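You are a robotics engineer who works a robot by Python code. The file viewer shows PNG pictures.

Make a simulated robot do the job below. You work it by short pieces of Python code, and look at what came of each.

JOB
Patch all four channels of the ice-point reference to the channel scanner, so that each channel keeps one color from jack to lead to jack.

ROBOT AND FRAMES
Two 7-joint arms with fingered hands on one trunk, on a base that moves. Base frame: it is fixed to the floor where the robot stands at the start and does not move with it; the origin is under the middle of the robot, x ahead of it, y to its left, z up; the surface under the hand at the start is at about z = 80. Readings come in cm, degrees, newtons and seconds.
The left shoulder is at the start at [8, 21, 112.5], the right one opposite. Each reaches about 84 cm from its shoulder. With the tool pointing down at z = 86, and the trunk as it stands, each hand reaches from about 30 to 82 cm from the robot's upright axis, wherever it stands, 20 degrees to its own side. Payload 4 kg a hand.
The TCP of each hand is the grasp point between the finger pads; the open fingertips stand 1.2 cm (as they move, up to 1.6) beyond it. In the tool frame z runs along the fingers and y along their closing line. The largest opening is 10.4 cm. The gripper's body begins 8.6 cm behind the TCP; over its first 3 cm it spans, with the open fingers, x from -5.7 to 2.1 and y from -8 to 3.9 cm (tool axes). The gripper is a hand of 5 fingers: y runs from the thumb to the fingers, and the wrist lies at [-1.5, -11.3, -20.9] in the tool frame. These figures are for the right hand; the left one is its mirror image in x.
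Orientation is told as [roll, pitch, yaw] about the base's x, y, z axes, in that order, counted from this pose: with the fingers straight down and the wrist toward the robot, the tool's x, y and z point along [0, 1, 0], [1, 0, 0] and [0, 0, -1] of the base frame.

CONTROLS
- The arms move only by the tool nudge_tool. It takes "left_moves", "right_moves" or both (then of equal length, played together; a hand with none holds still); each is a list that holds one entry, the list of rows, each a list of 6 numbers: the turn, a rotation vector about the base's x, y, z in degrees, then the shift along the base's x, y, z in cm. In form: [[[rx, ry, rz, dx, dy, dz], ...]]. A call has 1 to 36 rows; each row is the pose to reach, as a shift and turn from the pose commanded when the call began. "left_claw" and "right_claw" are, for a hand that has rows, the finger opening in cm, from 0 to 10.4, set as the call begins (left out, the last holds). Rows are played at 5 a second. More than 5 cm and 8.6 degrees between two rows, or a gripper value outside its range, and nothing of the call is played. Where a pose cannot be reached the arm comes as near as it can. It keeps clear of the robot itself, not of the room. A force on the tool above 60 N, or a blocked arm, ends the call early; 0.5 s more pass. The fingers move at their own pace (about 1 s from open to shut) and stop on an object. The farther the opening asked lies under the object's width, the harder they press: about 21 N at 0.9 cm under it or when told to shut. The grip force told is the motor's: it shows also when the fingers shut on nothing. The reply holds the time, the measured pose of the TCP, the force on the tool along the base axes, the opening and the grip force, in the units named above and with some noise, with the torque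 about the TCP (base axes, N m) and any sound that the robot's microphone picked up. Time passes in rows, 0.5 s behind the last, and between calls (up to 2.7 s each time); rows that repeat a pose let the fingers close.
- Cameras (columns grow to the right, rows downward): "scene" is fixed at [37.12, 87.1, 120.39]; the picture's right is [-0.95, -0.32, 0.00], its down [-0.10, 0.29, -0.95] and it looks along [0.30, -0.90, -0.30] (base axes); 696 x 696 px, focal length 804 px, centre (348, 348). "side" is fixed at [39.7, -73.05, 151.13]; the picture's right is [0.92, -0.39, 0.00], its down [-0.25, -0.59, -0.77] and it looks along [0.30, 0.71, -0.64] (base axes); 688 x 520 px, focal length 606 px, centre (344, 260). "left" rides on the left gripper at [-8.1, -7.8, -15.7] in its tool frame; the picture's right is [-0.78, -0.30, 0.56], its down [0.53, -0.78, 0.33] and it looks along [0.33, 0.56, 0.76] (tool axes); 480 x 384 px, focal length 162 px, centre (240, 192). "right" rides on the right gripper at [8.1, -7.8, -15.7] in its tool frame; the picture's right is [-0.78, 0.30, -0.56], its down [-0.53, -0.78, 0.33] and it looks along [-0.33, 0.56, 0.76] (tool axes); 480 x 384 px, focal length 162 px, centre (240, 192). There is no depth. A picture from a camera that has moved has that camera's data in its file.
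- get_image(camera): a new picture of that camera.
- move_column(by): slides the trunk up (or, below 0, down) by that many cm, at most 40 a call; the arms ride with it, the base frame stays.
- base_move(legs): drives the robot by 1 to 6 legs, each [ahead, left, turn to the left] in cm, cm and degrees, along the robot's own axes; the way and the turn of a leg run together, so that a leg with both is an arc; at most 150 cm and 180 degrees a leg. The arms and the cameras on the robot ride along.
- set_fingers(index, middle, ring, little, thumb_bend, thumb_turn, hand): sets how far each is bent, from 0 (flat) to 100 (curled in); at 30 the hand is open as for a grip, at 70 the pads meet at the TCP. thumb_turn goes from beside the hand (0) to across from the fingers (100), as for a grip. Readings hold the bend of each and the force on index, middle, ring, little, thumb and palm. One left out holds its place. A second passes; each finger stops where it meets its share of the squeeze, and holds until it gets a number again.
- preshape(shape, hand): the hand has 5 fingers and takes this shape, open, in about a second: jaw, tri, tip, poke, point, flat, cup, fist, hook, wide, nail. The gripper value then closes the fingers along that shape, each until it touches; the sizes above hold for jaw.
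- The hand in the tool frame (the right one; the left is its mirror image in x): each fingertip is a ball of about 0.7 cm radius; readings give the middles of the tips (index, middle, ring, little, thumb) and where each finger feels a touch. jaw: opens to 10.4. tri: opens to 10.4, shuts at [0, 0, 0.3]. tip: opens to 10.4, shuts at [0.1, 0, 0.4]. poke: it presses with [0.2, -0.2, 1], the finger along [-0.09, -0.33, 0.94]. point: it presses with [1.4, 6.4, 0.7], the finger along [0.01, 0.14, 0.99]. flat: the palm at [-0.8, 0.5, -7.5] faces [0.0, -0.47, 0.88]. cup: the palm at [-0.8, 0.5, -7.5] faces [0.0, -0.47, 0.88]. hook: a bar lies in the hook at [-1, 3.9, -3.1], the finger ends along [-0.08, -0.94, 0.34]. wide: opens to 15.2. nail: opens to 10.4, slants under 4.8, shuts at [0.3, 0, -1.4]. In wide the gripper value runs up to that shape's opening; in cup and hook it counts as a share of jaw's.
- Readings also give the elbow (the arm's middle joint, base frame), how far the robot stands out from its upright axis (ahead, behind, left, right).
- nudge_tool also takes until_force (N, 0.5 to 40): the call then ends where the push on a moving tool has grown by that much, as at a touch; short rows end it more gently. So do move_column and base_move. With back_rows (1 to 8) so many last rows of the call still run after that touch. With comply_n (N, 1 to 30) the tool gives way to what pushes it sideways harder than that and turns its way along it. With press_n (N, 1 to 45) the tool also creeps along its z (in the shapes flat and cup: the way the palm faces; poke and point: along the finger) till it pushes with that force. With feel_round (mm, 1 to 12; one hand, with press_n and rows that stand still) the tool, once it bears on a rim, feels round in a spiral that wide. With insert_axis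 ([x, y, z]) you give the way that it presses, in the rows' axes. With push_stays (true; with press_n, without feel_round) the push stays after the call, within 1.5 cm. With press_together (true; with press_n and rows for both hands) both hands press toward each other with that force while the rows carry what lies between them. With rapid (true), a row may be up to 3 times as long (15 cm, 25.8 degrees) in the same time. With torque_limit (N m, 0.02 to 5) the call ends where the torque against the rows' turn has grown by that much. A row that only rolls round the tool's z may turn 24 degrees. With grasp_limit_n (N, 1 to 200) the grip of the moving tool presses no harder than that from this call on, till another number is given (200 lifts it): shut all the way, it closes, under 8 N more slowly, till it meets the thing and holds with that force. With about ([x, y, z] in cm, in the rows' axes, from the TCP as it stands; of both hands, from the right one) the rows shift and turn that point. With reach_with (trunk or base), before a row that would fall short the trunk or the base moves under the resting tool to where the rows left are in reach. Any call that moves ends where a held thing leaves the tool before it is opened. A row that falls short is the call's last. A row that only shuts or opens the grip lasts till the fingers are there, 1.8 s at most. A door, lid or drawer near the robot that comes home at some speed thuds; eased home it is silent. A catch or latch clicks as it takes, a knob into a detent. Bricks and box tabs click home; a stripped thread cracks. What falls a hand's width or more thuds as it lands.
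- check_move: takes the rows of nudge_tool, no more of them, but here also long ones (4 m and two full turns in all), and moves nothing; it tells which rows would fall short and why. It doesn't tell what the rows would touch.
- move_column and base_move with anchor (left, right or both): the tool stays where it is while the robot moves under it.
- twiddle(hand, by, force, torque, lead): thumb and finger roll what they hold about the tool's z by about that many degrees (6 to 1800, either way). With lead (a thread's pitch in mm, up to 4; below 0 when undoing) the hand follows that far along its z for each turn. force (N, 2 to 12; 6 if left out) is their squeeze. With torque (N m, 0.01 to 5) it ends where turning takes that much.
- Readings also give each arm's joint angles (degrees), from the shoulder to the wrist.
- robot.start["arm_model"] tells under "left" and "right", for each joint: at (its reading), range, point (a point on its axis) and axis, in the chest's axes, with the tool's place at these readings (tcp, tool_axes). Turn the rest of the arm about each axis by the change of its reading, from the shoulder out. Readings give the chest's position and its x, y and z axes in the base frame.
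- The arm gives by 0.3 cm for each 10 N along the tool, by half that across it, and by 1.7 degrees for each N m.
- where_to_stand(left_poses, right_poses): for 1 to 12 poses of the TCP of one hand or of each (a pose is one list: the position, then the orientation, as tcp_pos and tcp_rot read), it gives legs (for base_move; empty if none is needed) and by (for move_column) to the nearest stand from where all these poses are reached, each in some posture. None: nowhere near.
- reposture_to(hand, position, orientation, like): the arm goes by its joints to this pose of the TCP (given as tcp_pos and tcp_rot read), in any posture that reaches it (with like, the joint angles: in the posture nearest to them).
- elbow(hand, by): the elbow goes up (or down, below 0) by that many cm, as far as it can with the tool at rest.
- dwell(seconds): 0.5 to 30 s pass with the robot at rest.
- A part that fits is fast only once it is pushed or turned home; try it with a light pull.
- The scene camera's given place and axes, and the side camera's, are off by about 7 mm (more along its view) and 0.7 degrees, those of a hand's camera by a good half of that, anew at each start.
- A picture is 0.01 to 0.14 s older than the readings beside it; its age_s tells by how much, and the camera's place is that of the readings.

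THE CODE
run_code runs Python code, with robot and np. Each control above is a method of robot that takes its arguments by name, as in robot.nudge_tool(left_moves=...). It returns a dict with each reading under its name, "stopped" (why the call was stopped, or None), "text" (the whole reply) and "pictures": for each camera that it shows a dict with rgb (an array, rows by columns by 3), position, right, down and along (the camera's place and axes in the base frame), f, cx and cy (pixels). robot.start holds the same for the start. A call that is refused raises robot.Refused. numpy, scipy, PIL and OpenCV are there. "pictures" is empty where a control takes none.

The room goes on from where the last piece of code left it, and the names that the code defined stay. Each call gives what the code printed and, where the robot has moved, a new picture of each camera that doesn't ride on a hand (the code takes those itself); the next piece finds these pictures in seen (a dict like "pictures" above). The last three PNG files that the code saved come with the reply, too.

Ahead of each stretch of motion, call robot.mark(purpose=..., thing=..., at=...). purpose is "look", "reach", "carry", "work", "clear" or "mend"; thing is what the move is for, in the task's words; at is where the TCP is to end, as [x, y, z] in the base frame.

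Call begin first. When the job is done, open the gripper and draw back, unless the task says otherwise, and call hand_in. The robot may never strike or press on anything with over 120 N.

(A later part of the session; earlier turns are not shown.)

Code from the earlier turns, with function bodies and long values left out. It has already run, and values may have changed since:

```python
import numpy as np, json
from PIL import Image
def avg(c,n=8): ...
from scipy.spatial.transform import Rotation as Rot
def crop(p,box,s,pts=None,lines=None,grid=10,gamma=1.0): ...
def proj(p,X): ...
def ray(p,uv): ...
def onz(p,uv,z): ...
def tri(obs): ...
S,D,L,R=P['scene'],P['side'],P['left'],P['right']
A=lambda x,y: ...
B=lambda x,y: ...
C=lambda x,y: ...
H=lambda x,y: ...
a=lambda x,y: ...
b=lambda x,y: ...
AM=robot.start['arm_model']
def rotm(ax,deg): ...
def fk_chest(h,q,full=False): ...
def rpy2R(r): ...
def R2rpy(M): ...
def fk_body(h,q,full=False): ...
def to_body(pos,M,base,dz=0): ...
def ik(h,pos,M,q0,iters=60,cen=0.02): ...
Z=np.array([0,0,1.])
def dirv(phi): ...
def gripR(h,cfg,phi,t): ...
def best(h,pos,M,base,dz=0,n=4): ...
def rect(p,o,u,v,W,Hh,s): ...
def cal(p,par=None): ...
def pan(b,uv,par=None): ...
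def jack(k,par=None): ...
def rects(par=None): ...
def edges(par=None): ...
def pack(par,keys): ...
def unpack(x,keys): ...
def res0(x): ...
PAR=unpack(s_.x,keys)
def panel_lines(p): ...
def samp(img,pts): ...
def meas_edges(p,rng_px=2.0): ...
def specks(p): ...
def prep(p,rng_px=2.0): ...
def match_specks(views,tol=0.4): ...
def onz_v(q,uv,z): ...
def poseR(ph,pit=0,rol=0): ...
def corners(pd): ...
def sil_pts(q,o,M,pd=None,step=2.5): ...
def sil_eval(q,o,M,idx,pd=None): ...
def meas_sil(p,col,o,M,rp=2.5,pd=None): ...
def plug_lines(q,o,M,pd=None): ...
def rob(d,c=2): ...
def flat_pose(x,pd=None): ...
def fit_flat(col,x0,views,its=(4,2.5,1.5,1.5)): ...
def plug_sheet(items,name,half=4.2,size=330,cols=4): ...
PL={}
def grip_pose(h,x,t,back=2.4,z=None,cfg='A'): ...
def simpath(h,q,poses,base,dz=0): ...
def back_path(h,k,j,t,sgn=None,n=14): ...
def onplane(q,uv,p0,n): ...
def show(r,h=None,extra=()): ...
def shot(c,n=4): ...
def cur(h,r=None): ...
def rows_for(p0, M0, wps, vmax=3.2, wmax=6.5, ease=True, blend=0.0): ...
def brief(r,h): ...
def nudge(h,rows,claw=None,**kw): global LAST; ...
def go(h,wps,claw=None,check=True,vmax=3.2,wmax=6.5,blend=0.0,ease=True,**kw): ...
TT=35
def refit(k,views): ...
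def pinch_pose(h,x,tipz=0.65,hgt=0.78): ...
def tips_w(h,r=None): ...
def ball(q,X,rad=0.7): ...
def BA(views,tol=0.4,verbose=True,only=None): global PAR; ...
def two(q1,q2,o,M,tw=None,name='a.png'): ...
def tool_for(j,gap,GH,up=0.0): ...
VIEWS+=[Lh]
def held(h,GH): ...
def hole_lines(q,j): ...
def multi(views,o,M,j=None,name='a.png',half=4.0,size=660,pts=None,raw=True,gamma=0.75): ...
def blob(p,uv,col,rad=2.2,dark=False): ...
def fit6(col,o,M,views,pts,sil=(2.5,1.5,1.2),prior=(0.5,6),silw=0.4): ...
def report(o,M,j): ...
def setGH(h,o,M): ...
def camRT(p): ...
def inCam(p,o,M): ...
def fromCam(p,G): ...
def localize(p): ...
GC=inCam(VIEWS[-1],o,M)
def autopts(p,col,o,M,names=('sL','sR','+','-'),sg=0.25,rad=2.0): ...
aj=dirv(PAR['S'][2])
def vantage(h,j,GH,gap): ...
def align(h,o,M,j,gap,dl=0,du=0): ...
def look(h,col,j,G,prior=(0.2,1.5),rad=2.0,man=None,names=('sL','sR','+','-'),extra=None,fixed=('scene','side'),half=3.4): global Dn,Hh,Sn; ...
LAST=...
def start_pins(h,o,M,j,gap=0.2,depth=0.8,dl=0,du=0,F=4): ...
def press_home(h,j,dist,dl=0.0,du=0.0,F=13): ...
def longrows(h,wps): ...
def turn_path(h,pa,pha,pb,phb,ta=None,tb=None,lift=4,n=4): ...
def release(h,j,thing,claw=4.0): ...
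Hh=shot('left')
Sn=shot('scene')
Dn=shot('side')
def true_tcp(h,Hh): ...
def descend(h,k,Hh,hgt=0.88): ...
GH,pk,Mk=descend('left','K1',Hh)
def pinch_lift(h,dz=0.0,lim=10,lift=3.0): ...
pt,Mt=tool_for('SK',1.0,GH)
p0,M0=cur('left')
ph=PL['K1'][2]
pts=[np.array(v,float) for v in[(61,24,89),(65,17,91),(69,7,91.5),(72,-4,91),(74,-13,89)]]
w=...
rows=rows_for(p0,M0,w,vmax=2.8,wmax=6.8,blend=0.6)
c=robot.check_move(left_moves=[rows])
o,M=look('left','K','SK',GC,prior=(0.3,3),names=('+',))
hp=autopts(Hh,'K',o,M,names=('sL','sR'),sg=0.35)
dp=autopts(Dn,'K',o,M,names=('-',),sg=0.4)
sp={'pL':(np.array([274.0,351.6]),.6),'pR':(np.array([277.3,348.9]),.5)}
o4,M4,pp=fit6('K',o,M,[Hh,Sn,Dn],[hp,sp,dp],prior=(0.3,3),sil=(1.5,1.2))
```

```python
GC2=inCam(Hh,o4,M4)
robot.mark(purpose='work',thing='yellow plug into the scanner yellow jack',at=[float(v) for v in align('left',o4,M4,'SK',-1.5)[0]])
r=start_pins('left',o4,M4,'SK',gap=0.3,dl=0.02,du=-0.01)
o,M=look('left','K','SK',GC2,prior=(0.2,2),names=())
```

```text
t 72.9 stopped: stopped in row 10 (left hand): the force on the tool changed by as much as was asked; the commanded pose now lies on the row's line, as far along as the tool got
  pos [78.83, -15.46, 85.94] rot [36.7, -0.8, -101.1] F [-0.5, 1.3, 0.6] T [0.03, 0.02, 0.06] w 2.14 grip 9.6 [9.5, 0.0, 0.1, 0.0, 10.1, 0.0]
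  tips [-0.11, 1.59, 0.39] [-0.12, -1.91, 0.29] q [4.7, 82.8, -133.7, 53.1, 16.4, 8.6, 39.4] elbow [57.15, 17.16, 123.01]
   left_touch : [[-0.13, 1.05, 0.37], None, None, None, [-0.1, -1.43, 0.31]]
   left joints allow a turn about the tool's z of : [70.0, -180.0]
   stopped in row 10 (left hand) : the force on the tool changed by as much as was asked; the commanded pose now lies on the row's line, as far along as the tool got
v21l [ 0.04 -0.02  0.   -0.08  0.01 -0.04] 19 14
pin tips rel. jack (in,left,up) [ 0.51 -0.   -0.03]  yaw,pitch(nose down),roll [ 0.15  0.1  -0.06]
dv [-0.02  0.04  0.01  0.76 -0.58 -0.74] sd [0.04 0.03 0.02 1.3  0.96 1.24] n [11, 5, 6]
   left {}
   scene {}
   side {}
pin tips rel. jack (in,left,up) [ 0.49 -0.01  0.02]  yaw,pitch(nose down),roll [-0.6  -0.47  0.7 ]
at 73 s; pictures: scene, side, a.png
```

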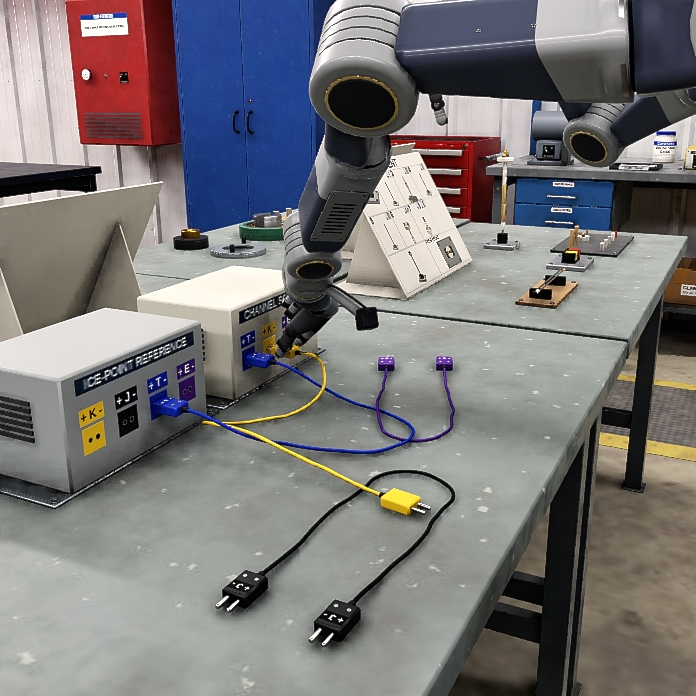

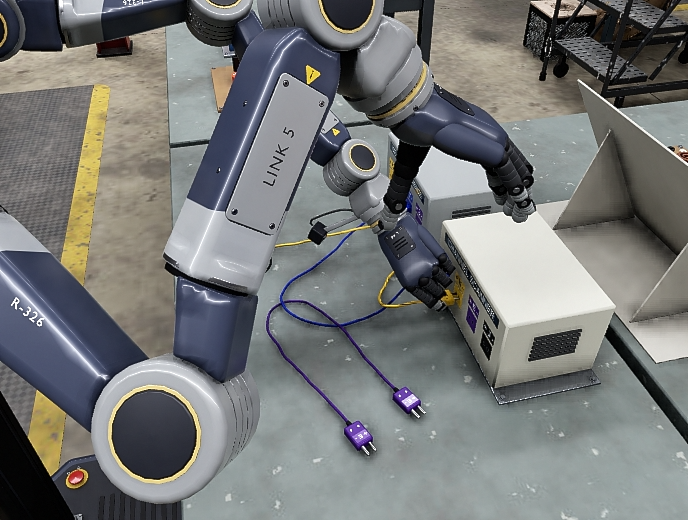

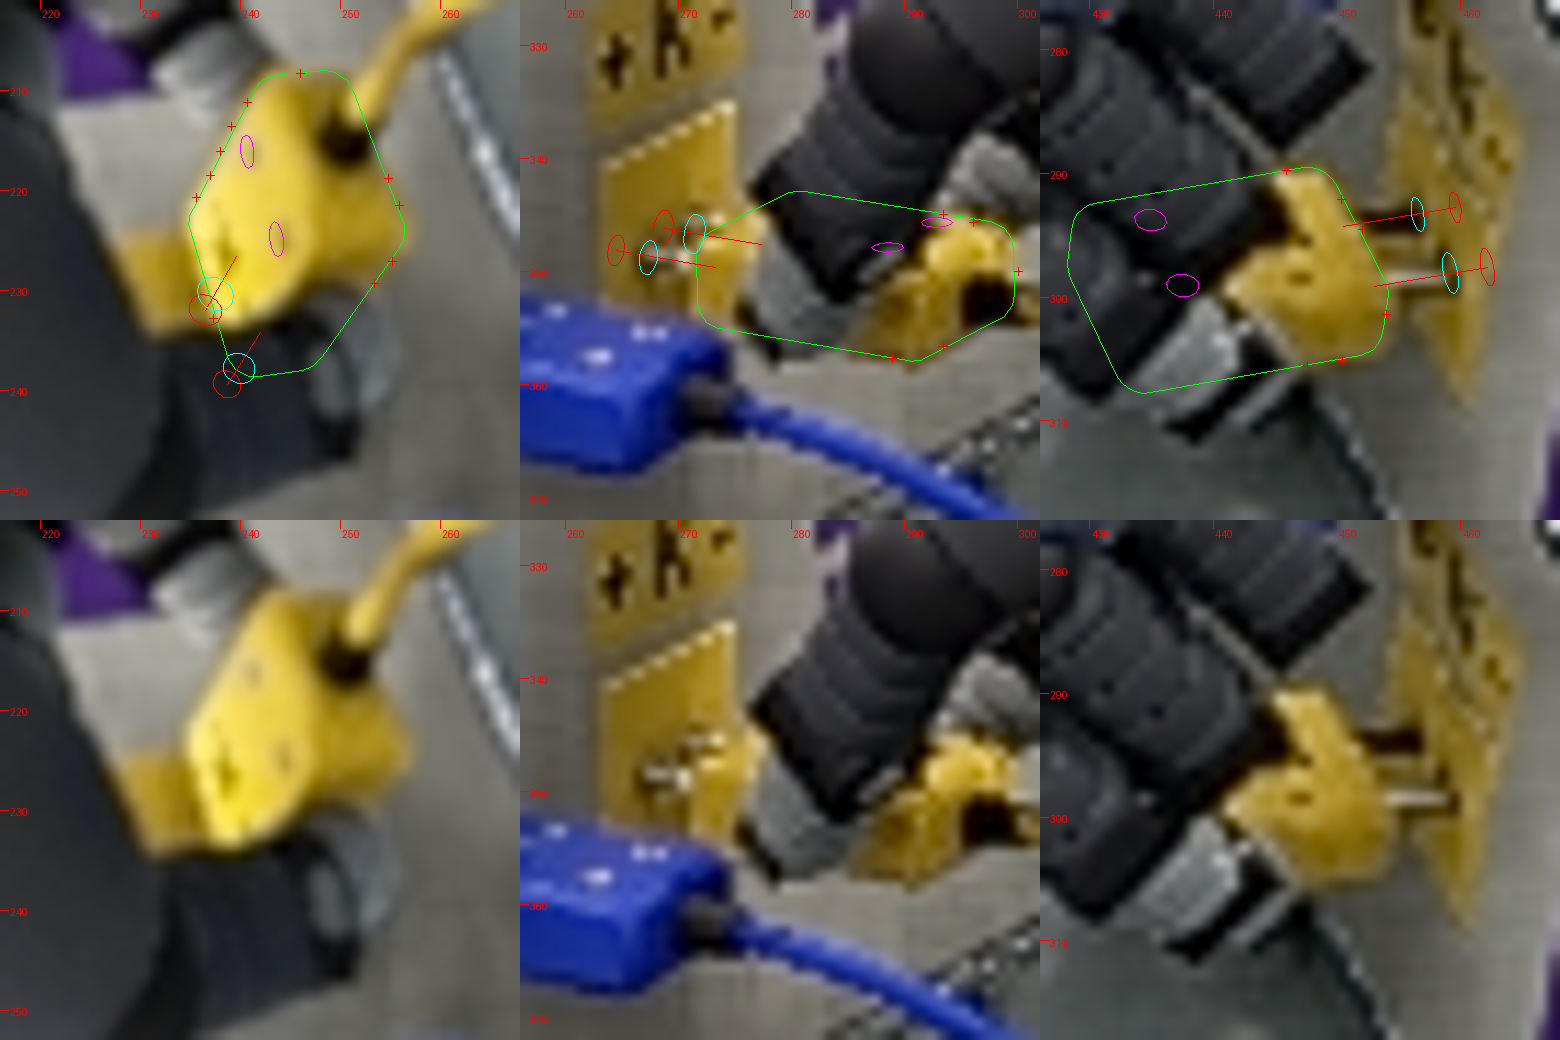

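```python
r=press_home('left','SK',2.2,dl=0.18,du=0.0,F=15)
o,M=look('left','K','SK',GC2,prior=(0.3,2),names=())
X=onz(cal(Sn),(400.5,497),81.3);print(X)
PL['K2']=np.array([*(X+1.75*dirv(160))[:2],160,0]);x=refit('K2',[Sn]);x=refit('K2',[Sn])
q=cal(Sn);crop(q,(360,465,470,535),10,lines=plug_lines(q,*flat_pose(x))).save('b.png')
Image.fromarray(rect(q,np.array([0,0,80.2]),np.array([0,-1,0.]),np.array([1.,0,0]),(-45,40),(42,92),16)).save('c.png')
```

```text
t 76.5 stopped: stopped in row 13 (left hand): the force on the tool changed by as much as was asked; the commanded pose now lies on the row's line, as far along as the tool got
  pos [80.04, -15.72, 86.1] rot [36.5, -0.6, -101.4] F [-4.3, 1.3, 1.9] T [-0.02, 0.03, 0.06] w 1.95 grip 21.3 [20.1, 0.0, 0.0, 0.0, 20.7, 0.1]
  tips [-0.14, 1.66, 0.37] [-0.11, -1.86, 0.21] q [2.8, 82.7, -135.4, 49.0, 16.6, 11.7, 41.5] elbow [57.2, 16.05, 122.9]
   left_touch : [[-0.13, 1.15, 0.36], None, None, None, [-0.15, -1.21, 0.26]]
   left joints allow a turn about the tool's z of : [60.0, -170.0]
   heard : snap
   stopped in row 13 (left hand) : the force on the tool changed by as much as was asked; the commanded pose now lies on the row's line, as far along as the tool got
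v22l [-0.02 -0.04 -0.01 -0.09  0.05 -0.06] 16 12
pin tips rel. jack (in,left,up) [1.63 0.   0.01]  yaw,pitch(nose down),roll [-0.02  0.4   0.16]
dv [-0.07 -0.02 -0.05  0.98 -0.99 -0.13] sd [0.09 0.04 0.04 1.52 1.11 1.5 ] n [11, 2, 2]
   left {}
   scene {}
   side {}
pin tips rel. jack (in,left,up) [ 1.57 -0.03  0.02]  yaw,pitch(nose down),roll [-0.16 -0.59  1.15]
[54.93 14.53 81.3 ]
K2 [ 53.3   14.91 160.64  -0.  ] 0.13 [27]
K2 [ 53.3   14.91 160.64  -0.  ] 0.13 [27]
at 76 s; pictures: scene, side, a.png, b.png, c.png
```

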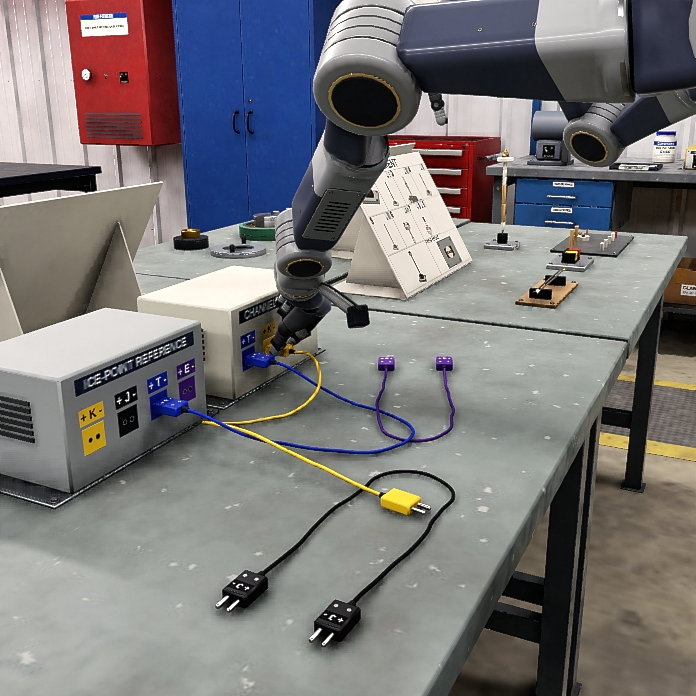

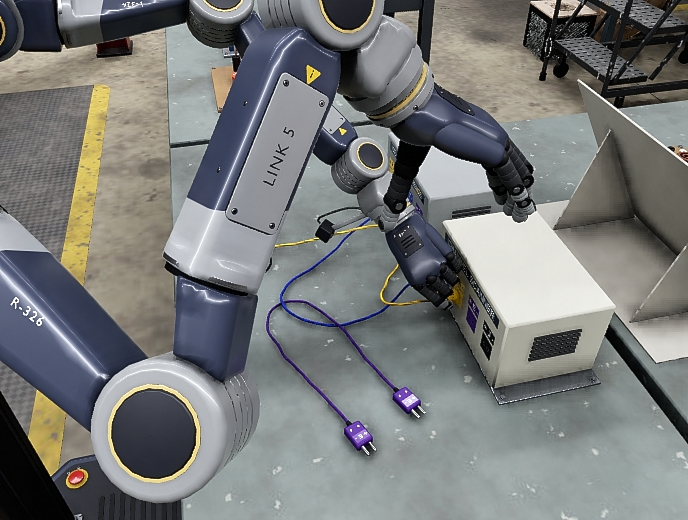

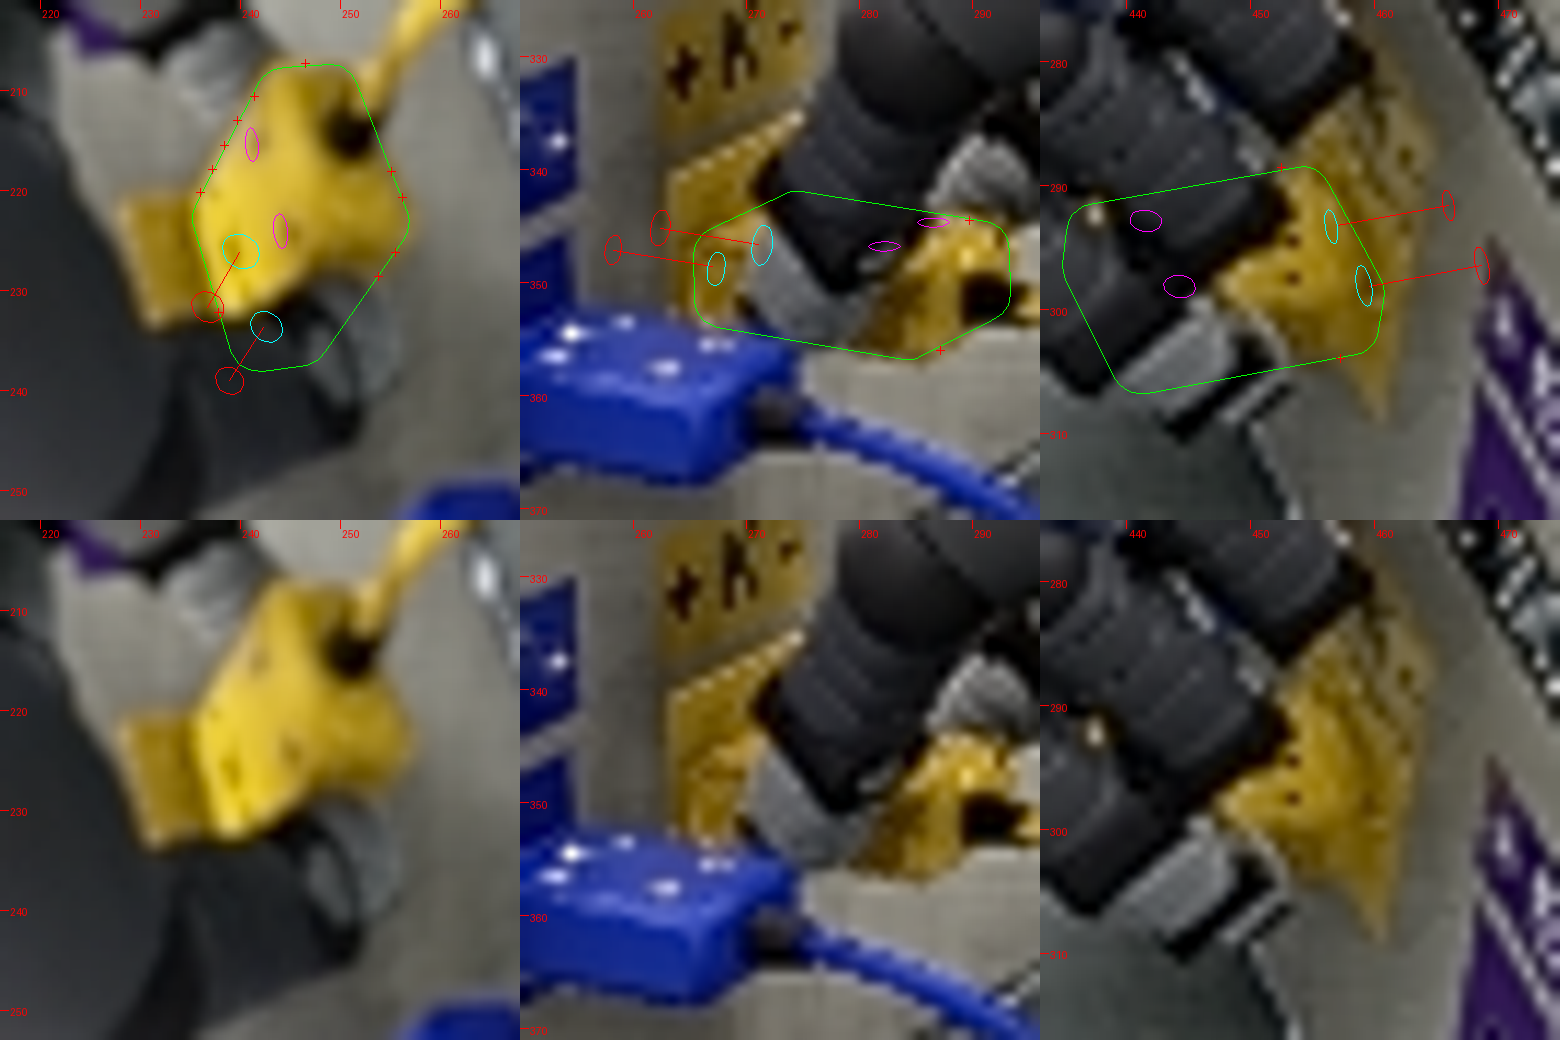

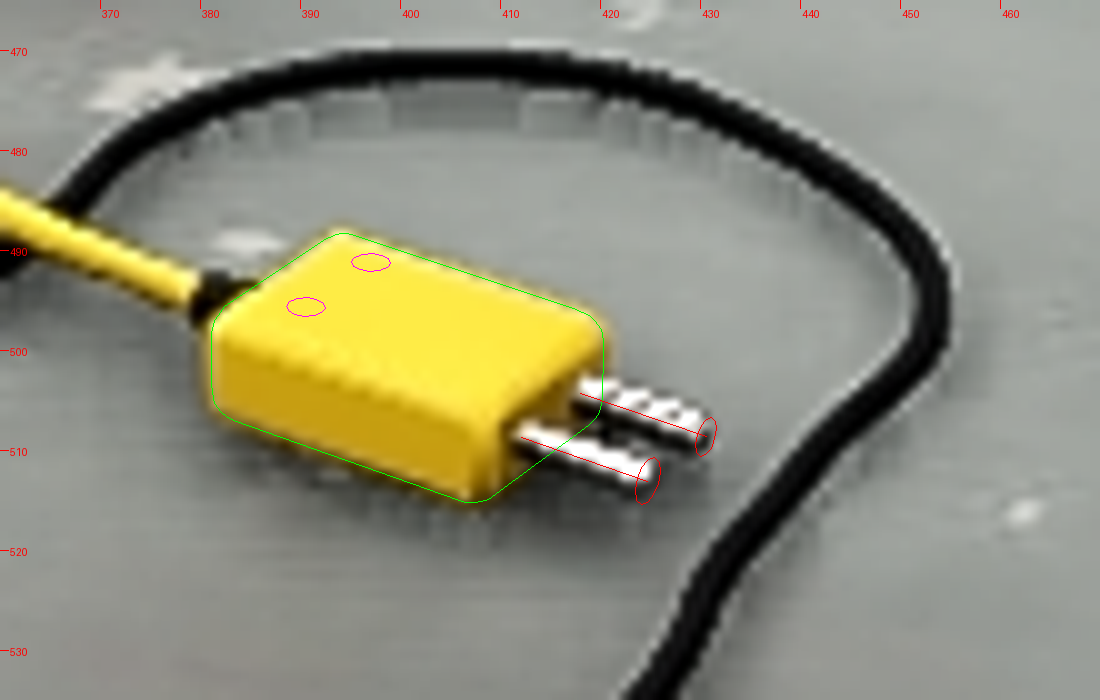

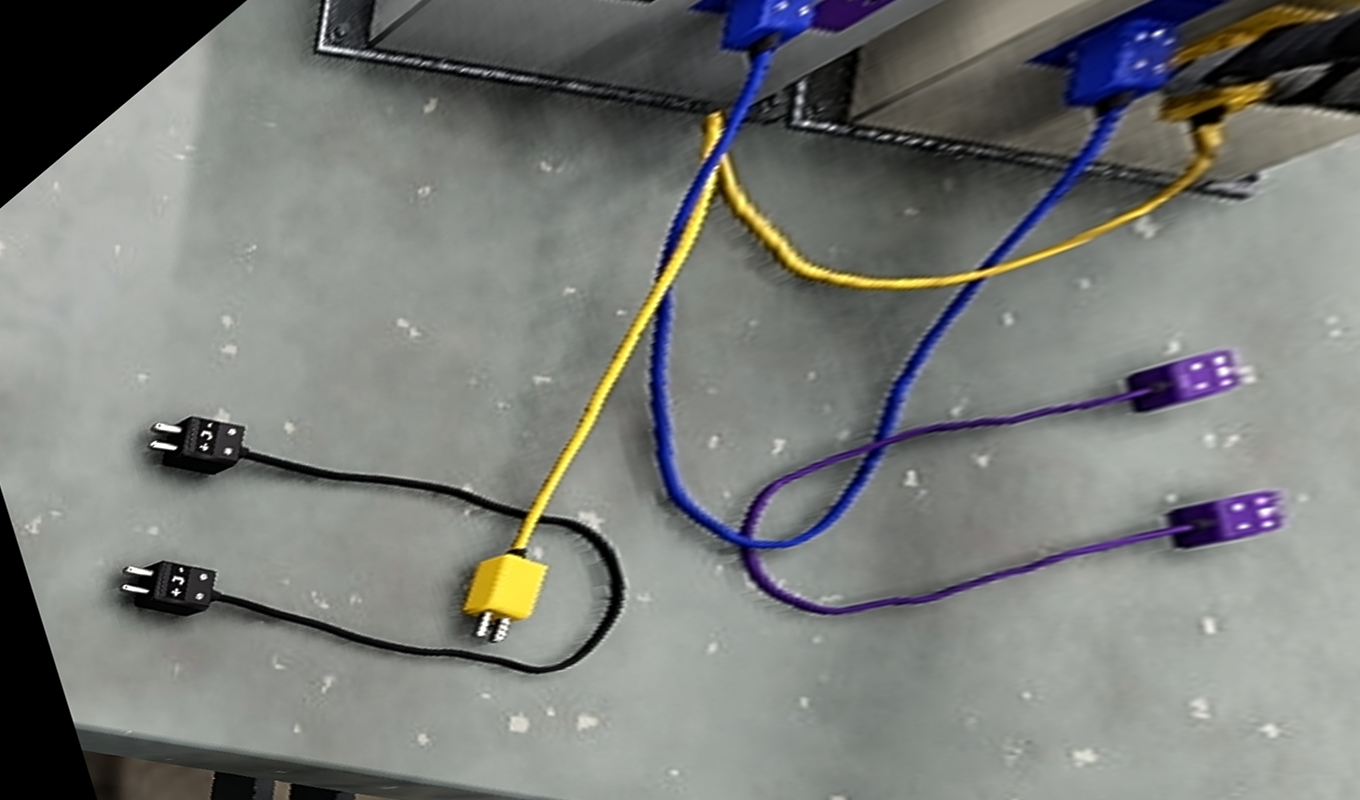

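```python
TILT=np.eye(3);BASE=(16.2,-1.0,-9.1);DZ=13.3
for h in['left','right']:
    p,M=fk_body(h,LAST[h+'_joint angles']);pb,Mb=to_body(*cur(h),BASE,DZ);print(h,p-pb)
xk=PL['K2'];TR=-12
Mp0=poseR(xk[2])@rotm([1,0,0],180);op0=flat_pose(xk)[0]
Mr0=gripR('right','B',xk[2],TR);pr0=np.array([xk[0],xk[1],80.88])-0.8*dirv(xk[2])-Mr0[:,2]*0.35
GR=(Mp0.T@(pr0-op0),Mp0.T@Mr0)      # right tool in plug frame
Ml=gripR('left','A',0,TT);GL=(np.array([-2.55,0,0.12])-Ml[:,2]*0.35,Ml)
def slerp_path(p0,M0,p1,M1,n):
    rv=Rot.from_matrix(M1@M0.T).as_rotvec()
    return [(p0+(p1-p0)*s,Rot.from_rotvec(rv*s).as_matrix()@M0) for s in np.linspace(0,1,n+1)[1:]],np.degrees(np.linalg.norm(rv))
qr,e,m,_=simpath('right',np.array(LAST['right_joint angles']),slerp_path(*cur('right'),pr0,Mr0,8)[0],BASE,DZ);print(qr,e,m)
ql=np.array(LAST['left_joint angles'])
pI,MI=tool_for('IK',1.0,GH)
res_=[]
for i in range(2500):
    Mp=Rot.random(random_state=i).as_matrix();op=np.array([60,0,102.])
    pr,Mr=op+Mp@GR[0],Mp@GR[1];pl,Ml_=op+Mp@GL[0],Mp@GL[1]
    wr=pr+Mr@np.array([-1.5,-11.3,-20.9]);wl=pl+Ml_@np.array([1.5,-11.3,-20.9])
    if wr[1]>-8 or wl[1]<8 or min(wr[2],wl[2])<93: continue
    pa,a1=slerp_path(pr0+Z*8,Mr0,pr,Mr,7);pb,a2=slerp_path(*cur('left'),pl,Ml_,7)
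    if a1+2*a2>420: continue
    q1,e1,m1,_=simpath('right',qr,pa,BASE,DZ)
    if e1>0.5: continue
    q2,e2,m2,_=simpath('left',ql,pb,BASE,DZ)
    if e2>0.5: continue
    mm=lambda h,q:np.minimum(q-np.array(AM[h]['range'])[:,0],np.array(AM[h]['range'])[:,1]-q).min()
    res_.append((a1+2*a2,a1,a2,mm('right',q1),mm('left',q2),Mp,wr-op,wl-op,q1,q2))
res_.sort(key=lambda r:r[0]-3*min(r[3],r[4],30))
for r_ in res_[:12]: print(np.round(r_[:5]),'pins',r_[5][:,0],'label',r_[5][:,2],'wr',r_[6].round(),'wl',r_[7].round(),r_[8].round(),r_[9].round())
```

```text
left [-0.16  0.2   0.96]
right [-0.12  0.32  0.94]
[-10.49  47.16 -88.16  73.45  28.31 -45.48  12.76] 3.801894354821673e-14 21.38306495991641
[274. 136.  69.  49.  29.] pins [ 0.6  -0.06 -0.8 ] label [0.66 0.61 0.45] wr [ -8. -22.  -7.] wl [-1. 21. 14.] [ 48.  20. -80.  77. -51.  66. -61.] [  63.   95. -116.  106.   -7.   28.  107.]
[278. 126.  76.  38.  40.] pins [ 0.47 -0.32 -0.82] label [0.81 0.51 0.27] wr [-13. -21.  -2.] wl [ 5. 23. 10.] [  69.   23. -106.   95.  -62.   41.  -46.] [  61.   79. -107.   89.  -17.   54.  111.]
[247. 165.  41.  32.  19.] pins [ 0.95 -0.21  0.24] label [-0.04  0.67  0.75] wr [ -1. -23.  -8.] wl [-10.  23.   3.] [ 13.  24. -37.  58. 116. -83.  53.] [  88.   62. -124.  110.  -11.   32.   18.]
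[280. 135.  72.  50.  35.] pins [ 0.6  -0.23 -0.77] label [0.69 0.63 0.35] wr [ -9. -22.  -3.] wl [ 0. 23. 11.] [ 57.  24. -91.  87. -59.  55. -54.] [  67.   82. -112.   99.  -11.   39.  102.]
[281. 161.  60.  56.  35.] pins [ 0.67 -0.57  0.48] label [0.13 0.72 0.68] wr [-10. -21.  -7.] wl [ 2. 25. -0.] [ 30.   4. -46.  81. 105. -59.  41.] [  72.   53. -103.   82.  -26.   77.   21.]
[246. 144.  51.  33.  18.] pins [ 0.73 -0.29  0.61] label [-0.29  0.68  0.67] wr [  1. -23.  -8.] wl [-8. 24. -1.] [ 10.  26. -35.  54. 118. -82.  26.] [  89.   54. -122.  101.  -18.   48.   -3.]
[283. 138.  72.  53.  31.] pins [ 0.5  -0.38  0.78] label [-0.12  0.86  0.49] wr [ -6. -23.  -4.] wl [ 1. 25. -6.] [ 30.  14. -49.  78. 103. -62.  27.] [  72.   43. -101.   74.  -27.   84.   -4.]
[237. 145.  46.  25.  14.] pins [ 0.79 -0.21  0.58] label [-0.35  0.62  0.7 ] wr [  3. -22.  -9.] wl [-11.  23.   0.] [  5.  32. -32.  44. 119. -90.  26.] [  93.   56. -127.  107.  -13.   36.   -9.]
[286. 125.  81.  49.  30.] pins [ 0.22 -0.4   0.89] label [-0.29  0.84  0.45] wr [ -4. -23.  -7.] wl [ 2. 25. -5.] [ 21.  17. -42.  69. 115. -66.  -1.] [ 69.  45. -99.  73. -32.  85. -21.]
[276. 149.  64.  49.  25.] pins [ 0.73 -0.33  0.59] label [-0.05  0.85  0.53] wr [ -5. -23.  -3.] wl [-3. 25. -5.] [ 30.  17. -50.  79. 100. -66.  47.] [  82.   44. -111.   83.  -21.   73.    8.]
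[256. 128.  64.  32.  18.] pins [ 0.48 -0.3   0.82] label [-0.47  0.71  0.53] wr [  3. -23.  -7.] wl [-7. 24. -4.] [  9.  30. -35.  51. 118. -83.   8.] [  89.   48. -119.   93.  -23.   59.  -21.]
[251. 123.  64.  17.  36.] pins [ 0.44 -0.38 -0.81] label [0.88 0.02 0.47] wr [-20. -12.  -8.] wl [12. 16. 16.] [  32.   46. -130.   91.  -97.  -58.    6.] [ 43.  83. -98.  73. -32.  79. 112.]
at 76 s; pictures: none, as the robot has not moved
```

```python
def frame(x,z):
    x=np.array(x,float);x/=np.linalg.norm(x);z=np.array(z,float);z-=x*(x@z);z/=np.linalg.norm(z);return np.array([x,np.cross(z,x),z]).T
MpH=frame((0.62,-0.38,0.68),(-0.12,0.8,0.57));opH=np.array([61,3,102.])
prH,MrH=opH+MpH@GR[0],MpH@GR[1];plH,MlH=opH+MpH@GL[0],MpH@GL[1]
appr=MpH@np.array([-0.3,0,0.954])   # left hand comes from the label side
plW=plH+appr*16+np.array([0,5,-2]);print(prH,plH,plW)
for nm,pp_,MM,sx in[('right',prH,MrH,1),('left',plH,MlH,-1)]:
    print(nm,'wrist',pp_+MM@np.array([-1.5*sx,-11.3,-20.9]),'cam',pp_+MM@np.array([8.1*sx,-7.8,-15.7]))
p0,M0=cur('left')
wl=[(p0-aj*2.3+Z*3,M0),(p0-aj*5+Z*10,M0),(plW,MlH),(plW,MlH),(plW,MlH),(plW,MlH),(plH+appr*4,MlH),(plH,MlH)]
pR,MR=cur('right')
wr=[(pR,MR),(pR,MR),(pR,MR),(pr0+Z*3,Mr0),(pr0,Mr0),(pr0+Z*8,Mr0),(prH,MrH),(prH,MrH)]
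print(robot.check_move(left_moves=[longrows('left',wl)],right_moves=[longrows('right',wr)])['text'])
wl2=wl+[(plH+np.array([5,8,-4]),MlH),(pI-aj*3,MI),(pI,MI)]
print(robot.check_move(left_moves=[longrows('left',wl2)])['text'])
```

```text
[ 60.62   2.83 101.19] [ 59.24   4.38 100.35] [ 54.31  23.61 103.77]
right wrist [ 56.32 -20.11  96.5 ] cam [ 63.3  -15.99 104.61]
left wrist [58.97 28.08 98.08] cam [54.47 20.46 90.78]
every row is in reach
left fingertips at the last pose, as now bent (base frame): [[58.2, 3.4, 100.8], [57.3, 9.9, 101.2], [57.8, 10.9, 102.7], [58.1, 11.5, 103.8], [60.8, 5.1, 99.4]]
right fingertips at the last pose, as now bent (base frame): [[65.3, 5.6, 99.2], [64.4, 6.1, 97.8], [63.5, 6.1, 96.3], [62.9, 4.7, 94.4], [56.0, 0.5, 104.0]]
every row is in reach
left fingertips at the last pose, as now bent (base frame): [[82.9, 18.2, 85.5], [80.4, 20.5, 91.1], [81.4, 20.6, 92.7], [82.1, 20.5, 93.8], [83.4, 21.5, 85.7]]
at 76 s; pictures: scene, side
```

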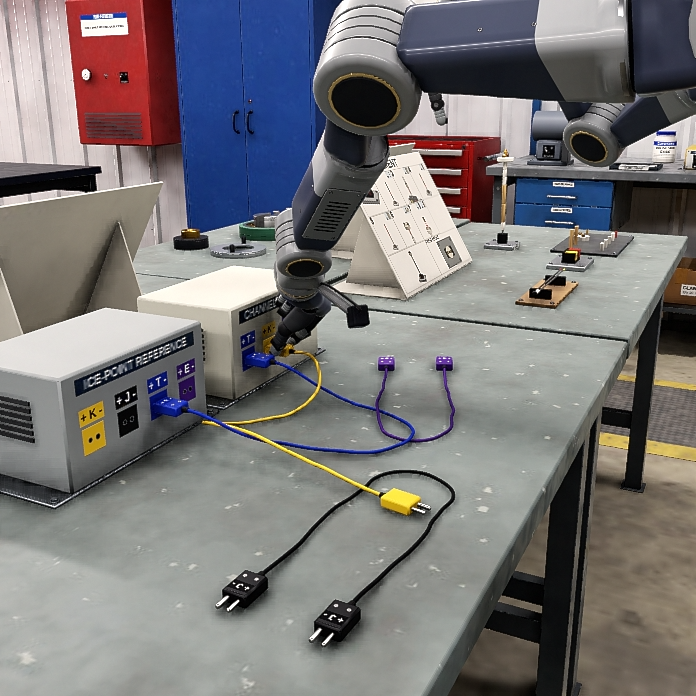

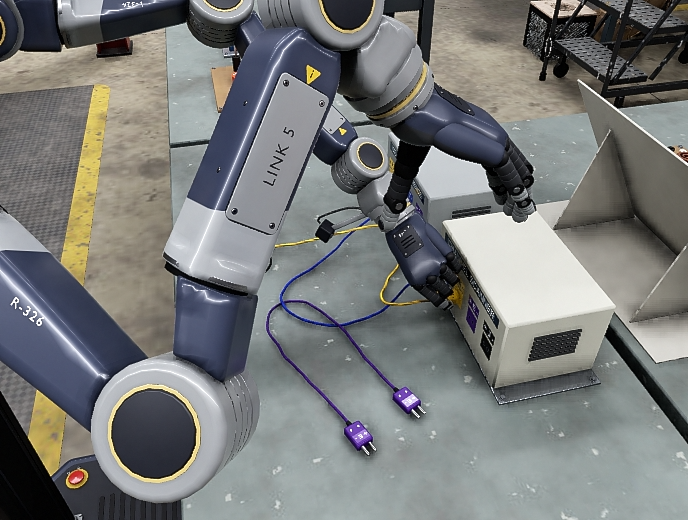

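```python
release('left','SK','yellow plug in the scanner',claw=3.7)
plW=np.array([57,27,104.]);p0,M0=cur('left')
robot.mark(purpose='clear',thing='left hand back from the scanner, to wait for the yellow plug',at=[float(v) for v in plW])
r=go('left',[(p0-aj*4+Z*7+np.array([0,2,0]),M0),(plW,MlH)],claw=4.4,blend=0.9,vmax=3.5)
robot.mark(purpose='mend',thing='overturned yellow lead plug',at=[float(v) for v in pr0])
LAST=robot.preshape(shape='tip',hand='right')
r=go('right',[(pr0+Z*7+np.array([1,-3,0]),Mr0),(pr0+Z*2.5,Mr0)],claw=4.0,blend=0.9,vmax=3.5)
Hh=shot('right');Sn=shot('scene');Dn=shot('side');localize(Hh)
x=refit('K2',[Hh,Sn])
tw=tips_w('right');q=cal(Hh)
crop(q,(100,110,340,310),5,lines=plug_lines(q,*flat_pose(x))+[ball(q,tw[0]),ball(q,tw[4])],gamma=0.9).save('a.png')
```

```text
t 78.1 stopped: None
  pos [77.78, -15.26, 89.12] rot [37.1, -0.8, -101.3] F [0.1, -0.6, -0.8] T [0.0, 0.01, -0.01] w 3.75 grip 0.0 [0.1, 0.1, 0.0, 0.0, 0.0, 0.0]
  tips [0.14, 2.57, 0.37] [-0.14, -2.58, 0.31] q [7.1, 88.3, -133.8, 61.3, 16.6, 5.6, 40.9] elbow [57.35, 18.66, 126.27]
   left joints allow a turn about the tool's z of : [100.0, -210.0]
t 82.9 stopped: None
  pos [57.03, 26.88, 103.93] rot [84.9, -27.3, -150.1] F [0.3, 0.5, -0.2] T [0.01, 0.0, 0.01] w 4.23 grip 0.0 [0.1, 0.0, 0.0, 0.0, 0.0, 0.0]
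  tips [-0.01, 2.88, 0.4] [-0.04, -3.02, 0.31] q [87.7, 72.5, -116.4, 60.7, -2.4, 112.1, -3.9] elbow [31.12, 47.16, 117.19]
   left joints allow a turn about the tool's z of : [110.0, -120.0]
t 89.9 stopped: None
  pos [53.82, 14.67, 83.79] rot [-12.1, 0.0, 70.6] F [0.0, -0.1, -0.1] T [-0.02, -0.06, -0.01] w 4.08 grip 0.1 [0.0, 0.0, 0.0, 0.0, 0.0, 0.0]
  tips [0.05, 2.72, 0.37] [0.03, -2.76, 0.23] q [-10.4, 45.0, -81.0, 78.6, 27.2, -52.7, 8.3] elbow [41.63, -24.93, 103.96]
   right joints allow a turn about the tool's z of : [140.0, -100.0]
v23r [-0.08 -0.31  0.02  0.06 -0.1  -0.01] 2 17
K2 [ 53.29  14.94 161.53   0.03] 0.14 [18, 23]
at 90 s; pictures: scene, side, a.png
```

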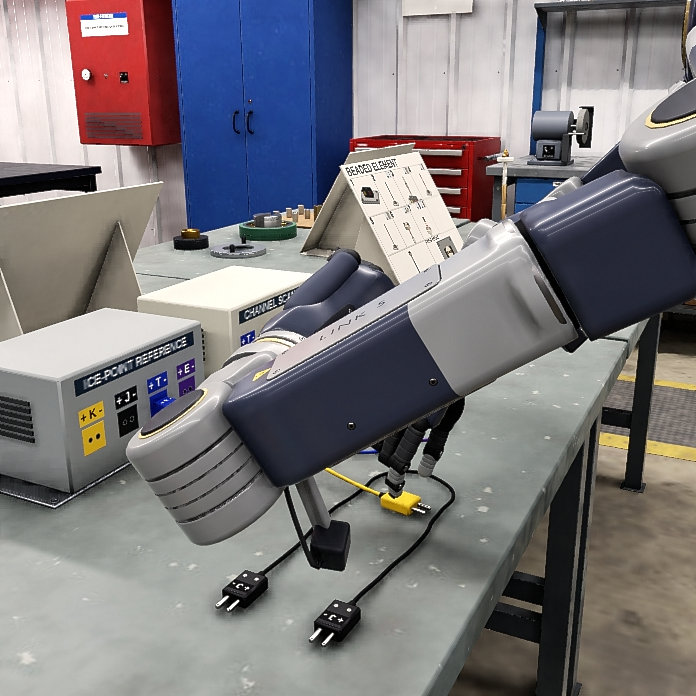

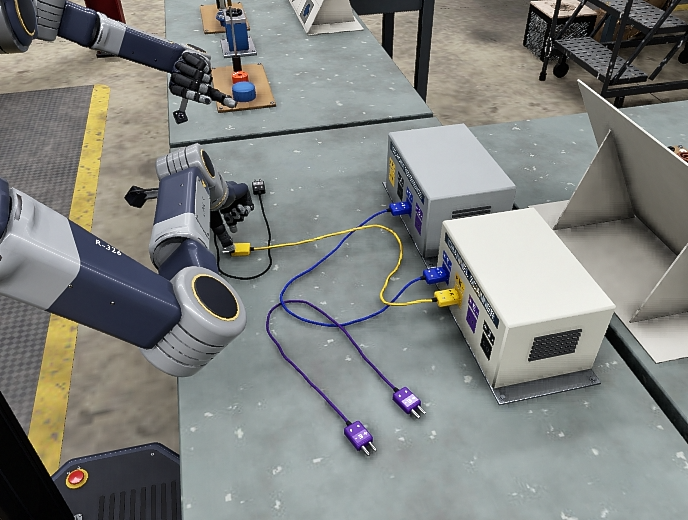

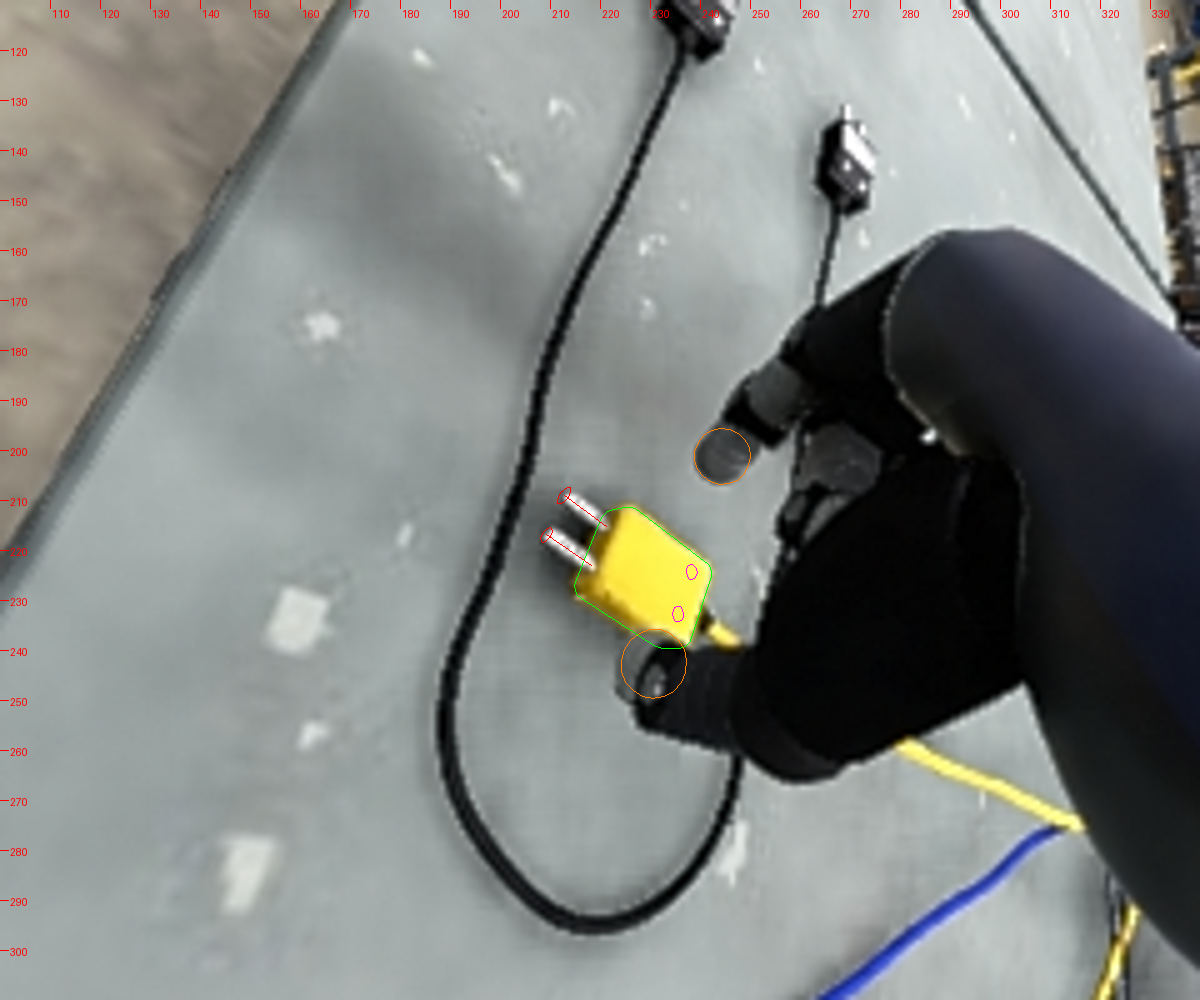

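```python
Hh['sig']=np.array([.06,.06,.06,.08,.08,.08]);VIEWS.append(Hh);BA(VIEWS,0.4,True)
xk=refit('K2',[Hh,Sn])
Mp0=poseR(xk[2])@rotm([1,0,0],180);op0=flat_pose(xk)[0]
Mr0=gripR('right','B',xk[2],TR);pr0=np.array([xk[0],xk[1],80.84])-0.8*dirv(xk[2])-Mr0[:,2]*0.33
p0,M0=true_tcp('right',Hh);print(p0,pr0)
r=nudge('right',rows_for(p0,M0,[(pr0+Z*1.2,Mr0),(pr0,Mr0)],vmax=0.6,wmax=3,ease=False),until_force=3)
GR=(Mp0.T@(pr0-op0),Mp0.T@Mr0)
prH,MrH=opH+MpH@GR[0],MpH@GR[1]
robot.mark(purpose='mend',thing='turn the yellow plug over by passing it to the left hand',at=[float(v) for v in prH])
pinch_lift('right',dz=0.05 if r['stopped'] else 0,lim=10,lift=3.5)
Hh=shot('right');Sn=shot('scene');Dn=shot('side');localize(Hh)
p,M=true_tcp('right',Hh);Mh=M@GR[1].T;oh=p-Mh@GR[0]
oh,Mh,pp=fit6('K',oh,Mh,[Hh,Sn,Dn],[{},{},{}],prior=(0.3,4))
multi([Hh,Sn,Dn],oh,Mh,None,size=520,half=3.4,pts=pp)
```

```text
scene [-0.04 -0.71  0.68  0.03  0.77  0.72] +- [0.1  0.04 0.09 0.01 0.06 0.02]
side [ 0.19  0.19  0.44 -0.17 -0.67 -0.07] +- [0.1  0.06 0.1  0.03 0.05 0.05]
left [-0.09  0.09 -0.51  0.05 -0.01 -0.07] +- [0.04 0.03 0.04 0.06 0.04 0.04]
right [ 0.01  0.34  0.34 -0.01 -0.1  -0.05] +- [0.06 0.05 0.06 0.07 0.07 0.06]
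I [87.81 18.93 -9.06] +- [0.04 0.04 0.07]
S [ 83.07 -10.7   -9.05] +- [0.03 0.04 0.07]
zj [85.52] +- [0.04]
zt [80.01] +- [0.04]
dims [5.4  1.58 1.49 1.8  1.89 3.66 9.99 5.38 7.17] +- [0.   0.   0.01 0.   0.01 0.01 0.01 0.01 0.01]
left v6l 28 edge med 0.08 12 speck med 0.09 [ 0.04  0.02 -0.02 -0.03  0.02 -0.03]
left v11l 66 edge med 0.13 16 speck med 0.11 [-0.05 -0.01  0.1   0.01  0.03  0.05]
left v12l 78 edge med 0.08 14 speck med 0.05 [ 0.05 -0.07  0.05  0.01 -0.03 -0.03]
left v15l 81 edge med 0.10 15 speck med 0.09 [ 0.    0.02 -0.02 -0.06  0.05 -0.  ]
left v19l 0 edge med 0.00 16 speck med 0.04 [ 0.03  0.1  -0.11 -0.01 -0.03 -0.05]
right v23r 2 edge med 0.12 17 speck med 0.06 [-0.   -0.09  0.01  0.01 -0.05  0.01]
K2 [ 53.29  14.97 161.49   0.03] 0.14 [18, 23]
[53.83 14.59 83.81] [53.98 14.74 81.16]
t 91.7 stopped: stopped in row 5 (right hand): the force on the tool changed by as much as was asked; the commanded pose now lies on the row's line, as far along as the tool got
  pos [54.1, 14.9, 81.2] rot [-12.0, 0.1, 71.5] F [0.5, 0.0, 0.2] T [0.03, -0.01, -0.01] w 4.09 grip 0.1 [0.1, 0.0, 0.0, 0.0, 0.1, 0.1]
  tips [0.05, 2.72, 0.37] [0.03, -2.76, 0.23] q [-11.4, 43.7, -81.3, 74.2, 27.5, -48.5, 6.3] elbow [41.06, -24.43, 103.69]
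   right joints allow a turn about the tool's z of : [130.0, -90.0]
   stopped in row 5 (right hand) : the force on the tool changed by as much as was asked; the commanded pose now lies on the row's line, as far along as the tool got
t 94.0 stopped: None
  pos [53.99, 14.83, 84.87] rot [-11.9, 0.1, 71.4] F [0.0, 0.2, 0.4] T [0.03, -0.02, -0.01] w 2.31 grip 9.8 [9.2, 0.0, 0.0, 0.1, 9.1, 0.0]
  tips [-0.03, 1.84, 0.32] [-0.01, -1.7, 0.22] q [-10.6, 45.9, -79.6, 79.3, 29.1, -54.1, 6.4] elbow [42.06, -24.67, 104.13]
   right_touch : [[-0.03, 1.39, 0.24], None, None, None, [0.06, -1.16, 0.35]]
   right joints allow a turn about the tool's z of : [140.0, -100.0]
v24r [-0.07 -0.    0.01  0.05 -0.04 -0.03] 4 20
dv [-0.11  0.04  0.19 -0.68  1.88  2.03] sd [0.02 0.02 0.01 1.49 0.8  1.24] n [13, 16, 13]
   right {}
   scene {}
   side {}
at 94 s; pictures: scene, side, a.png
```

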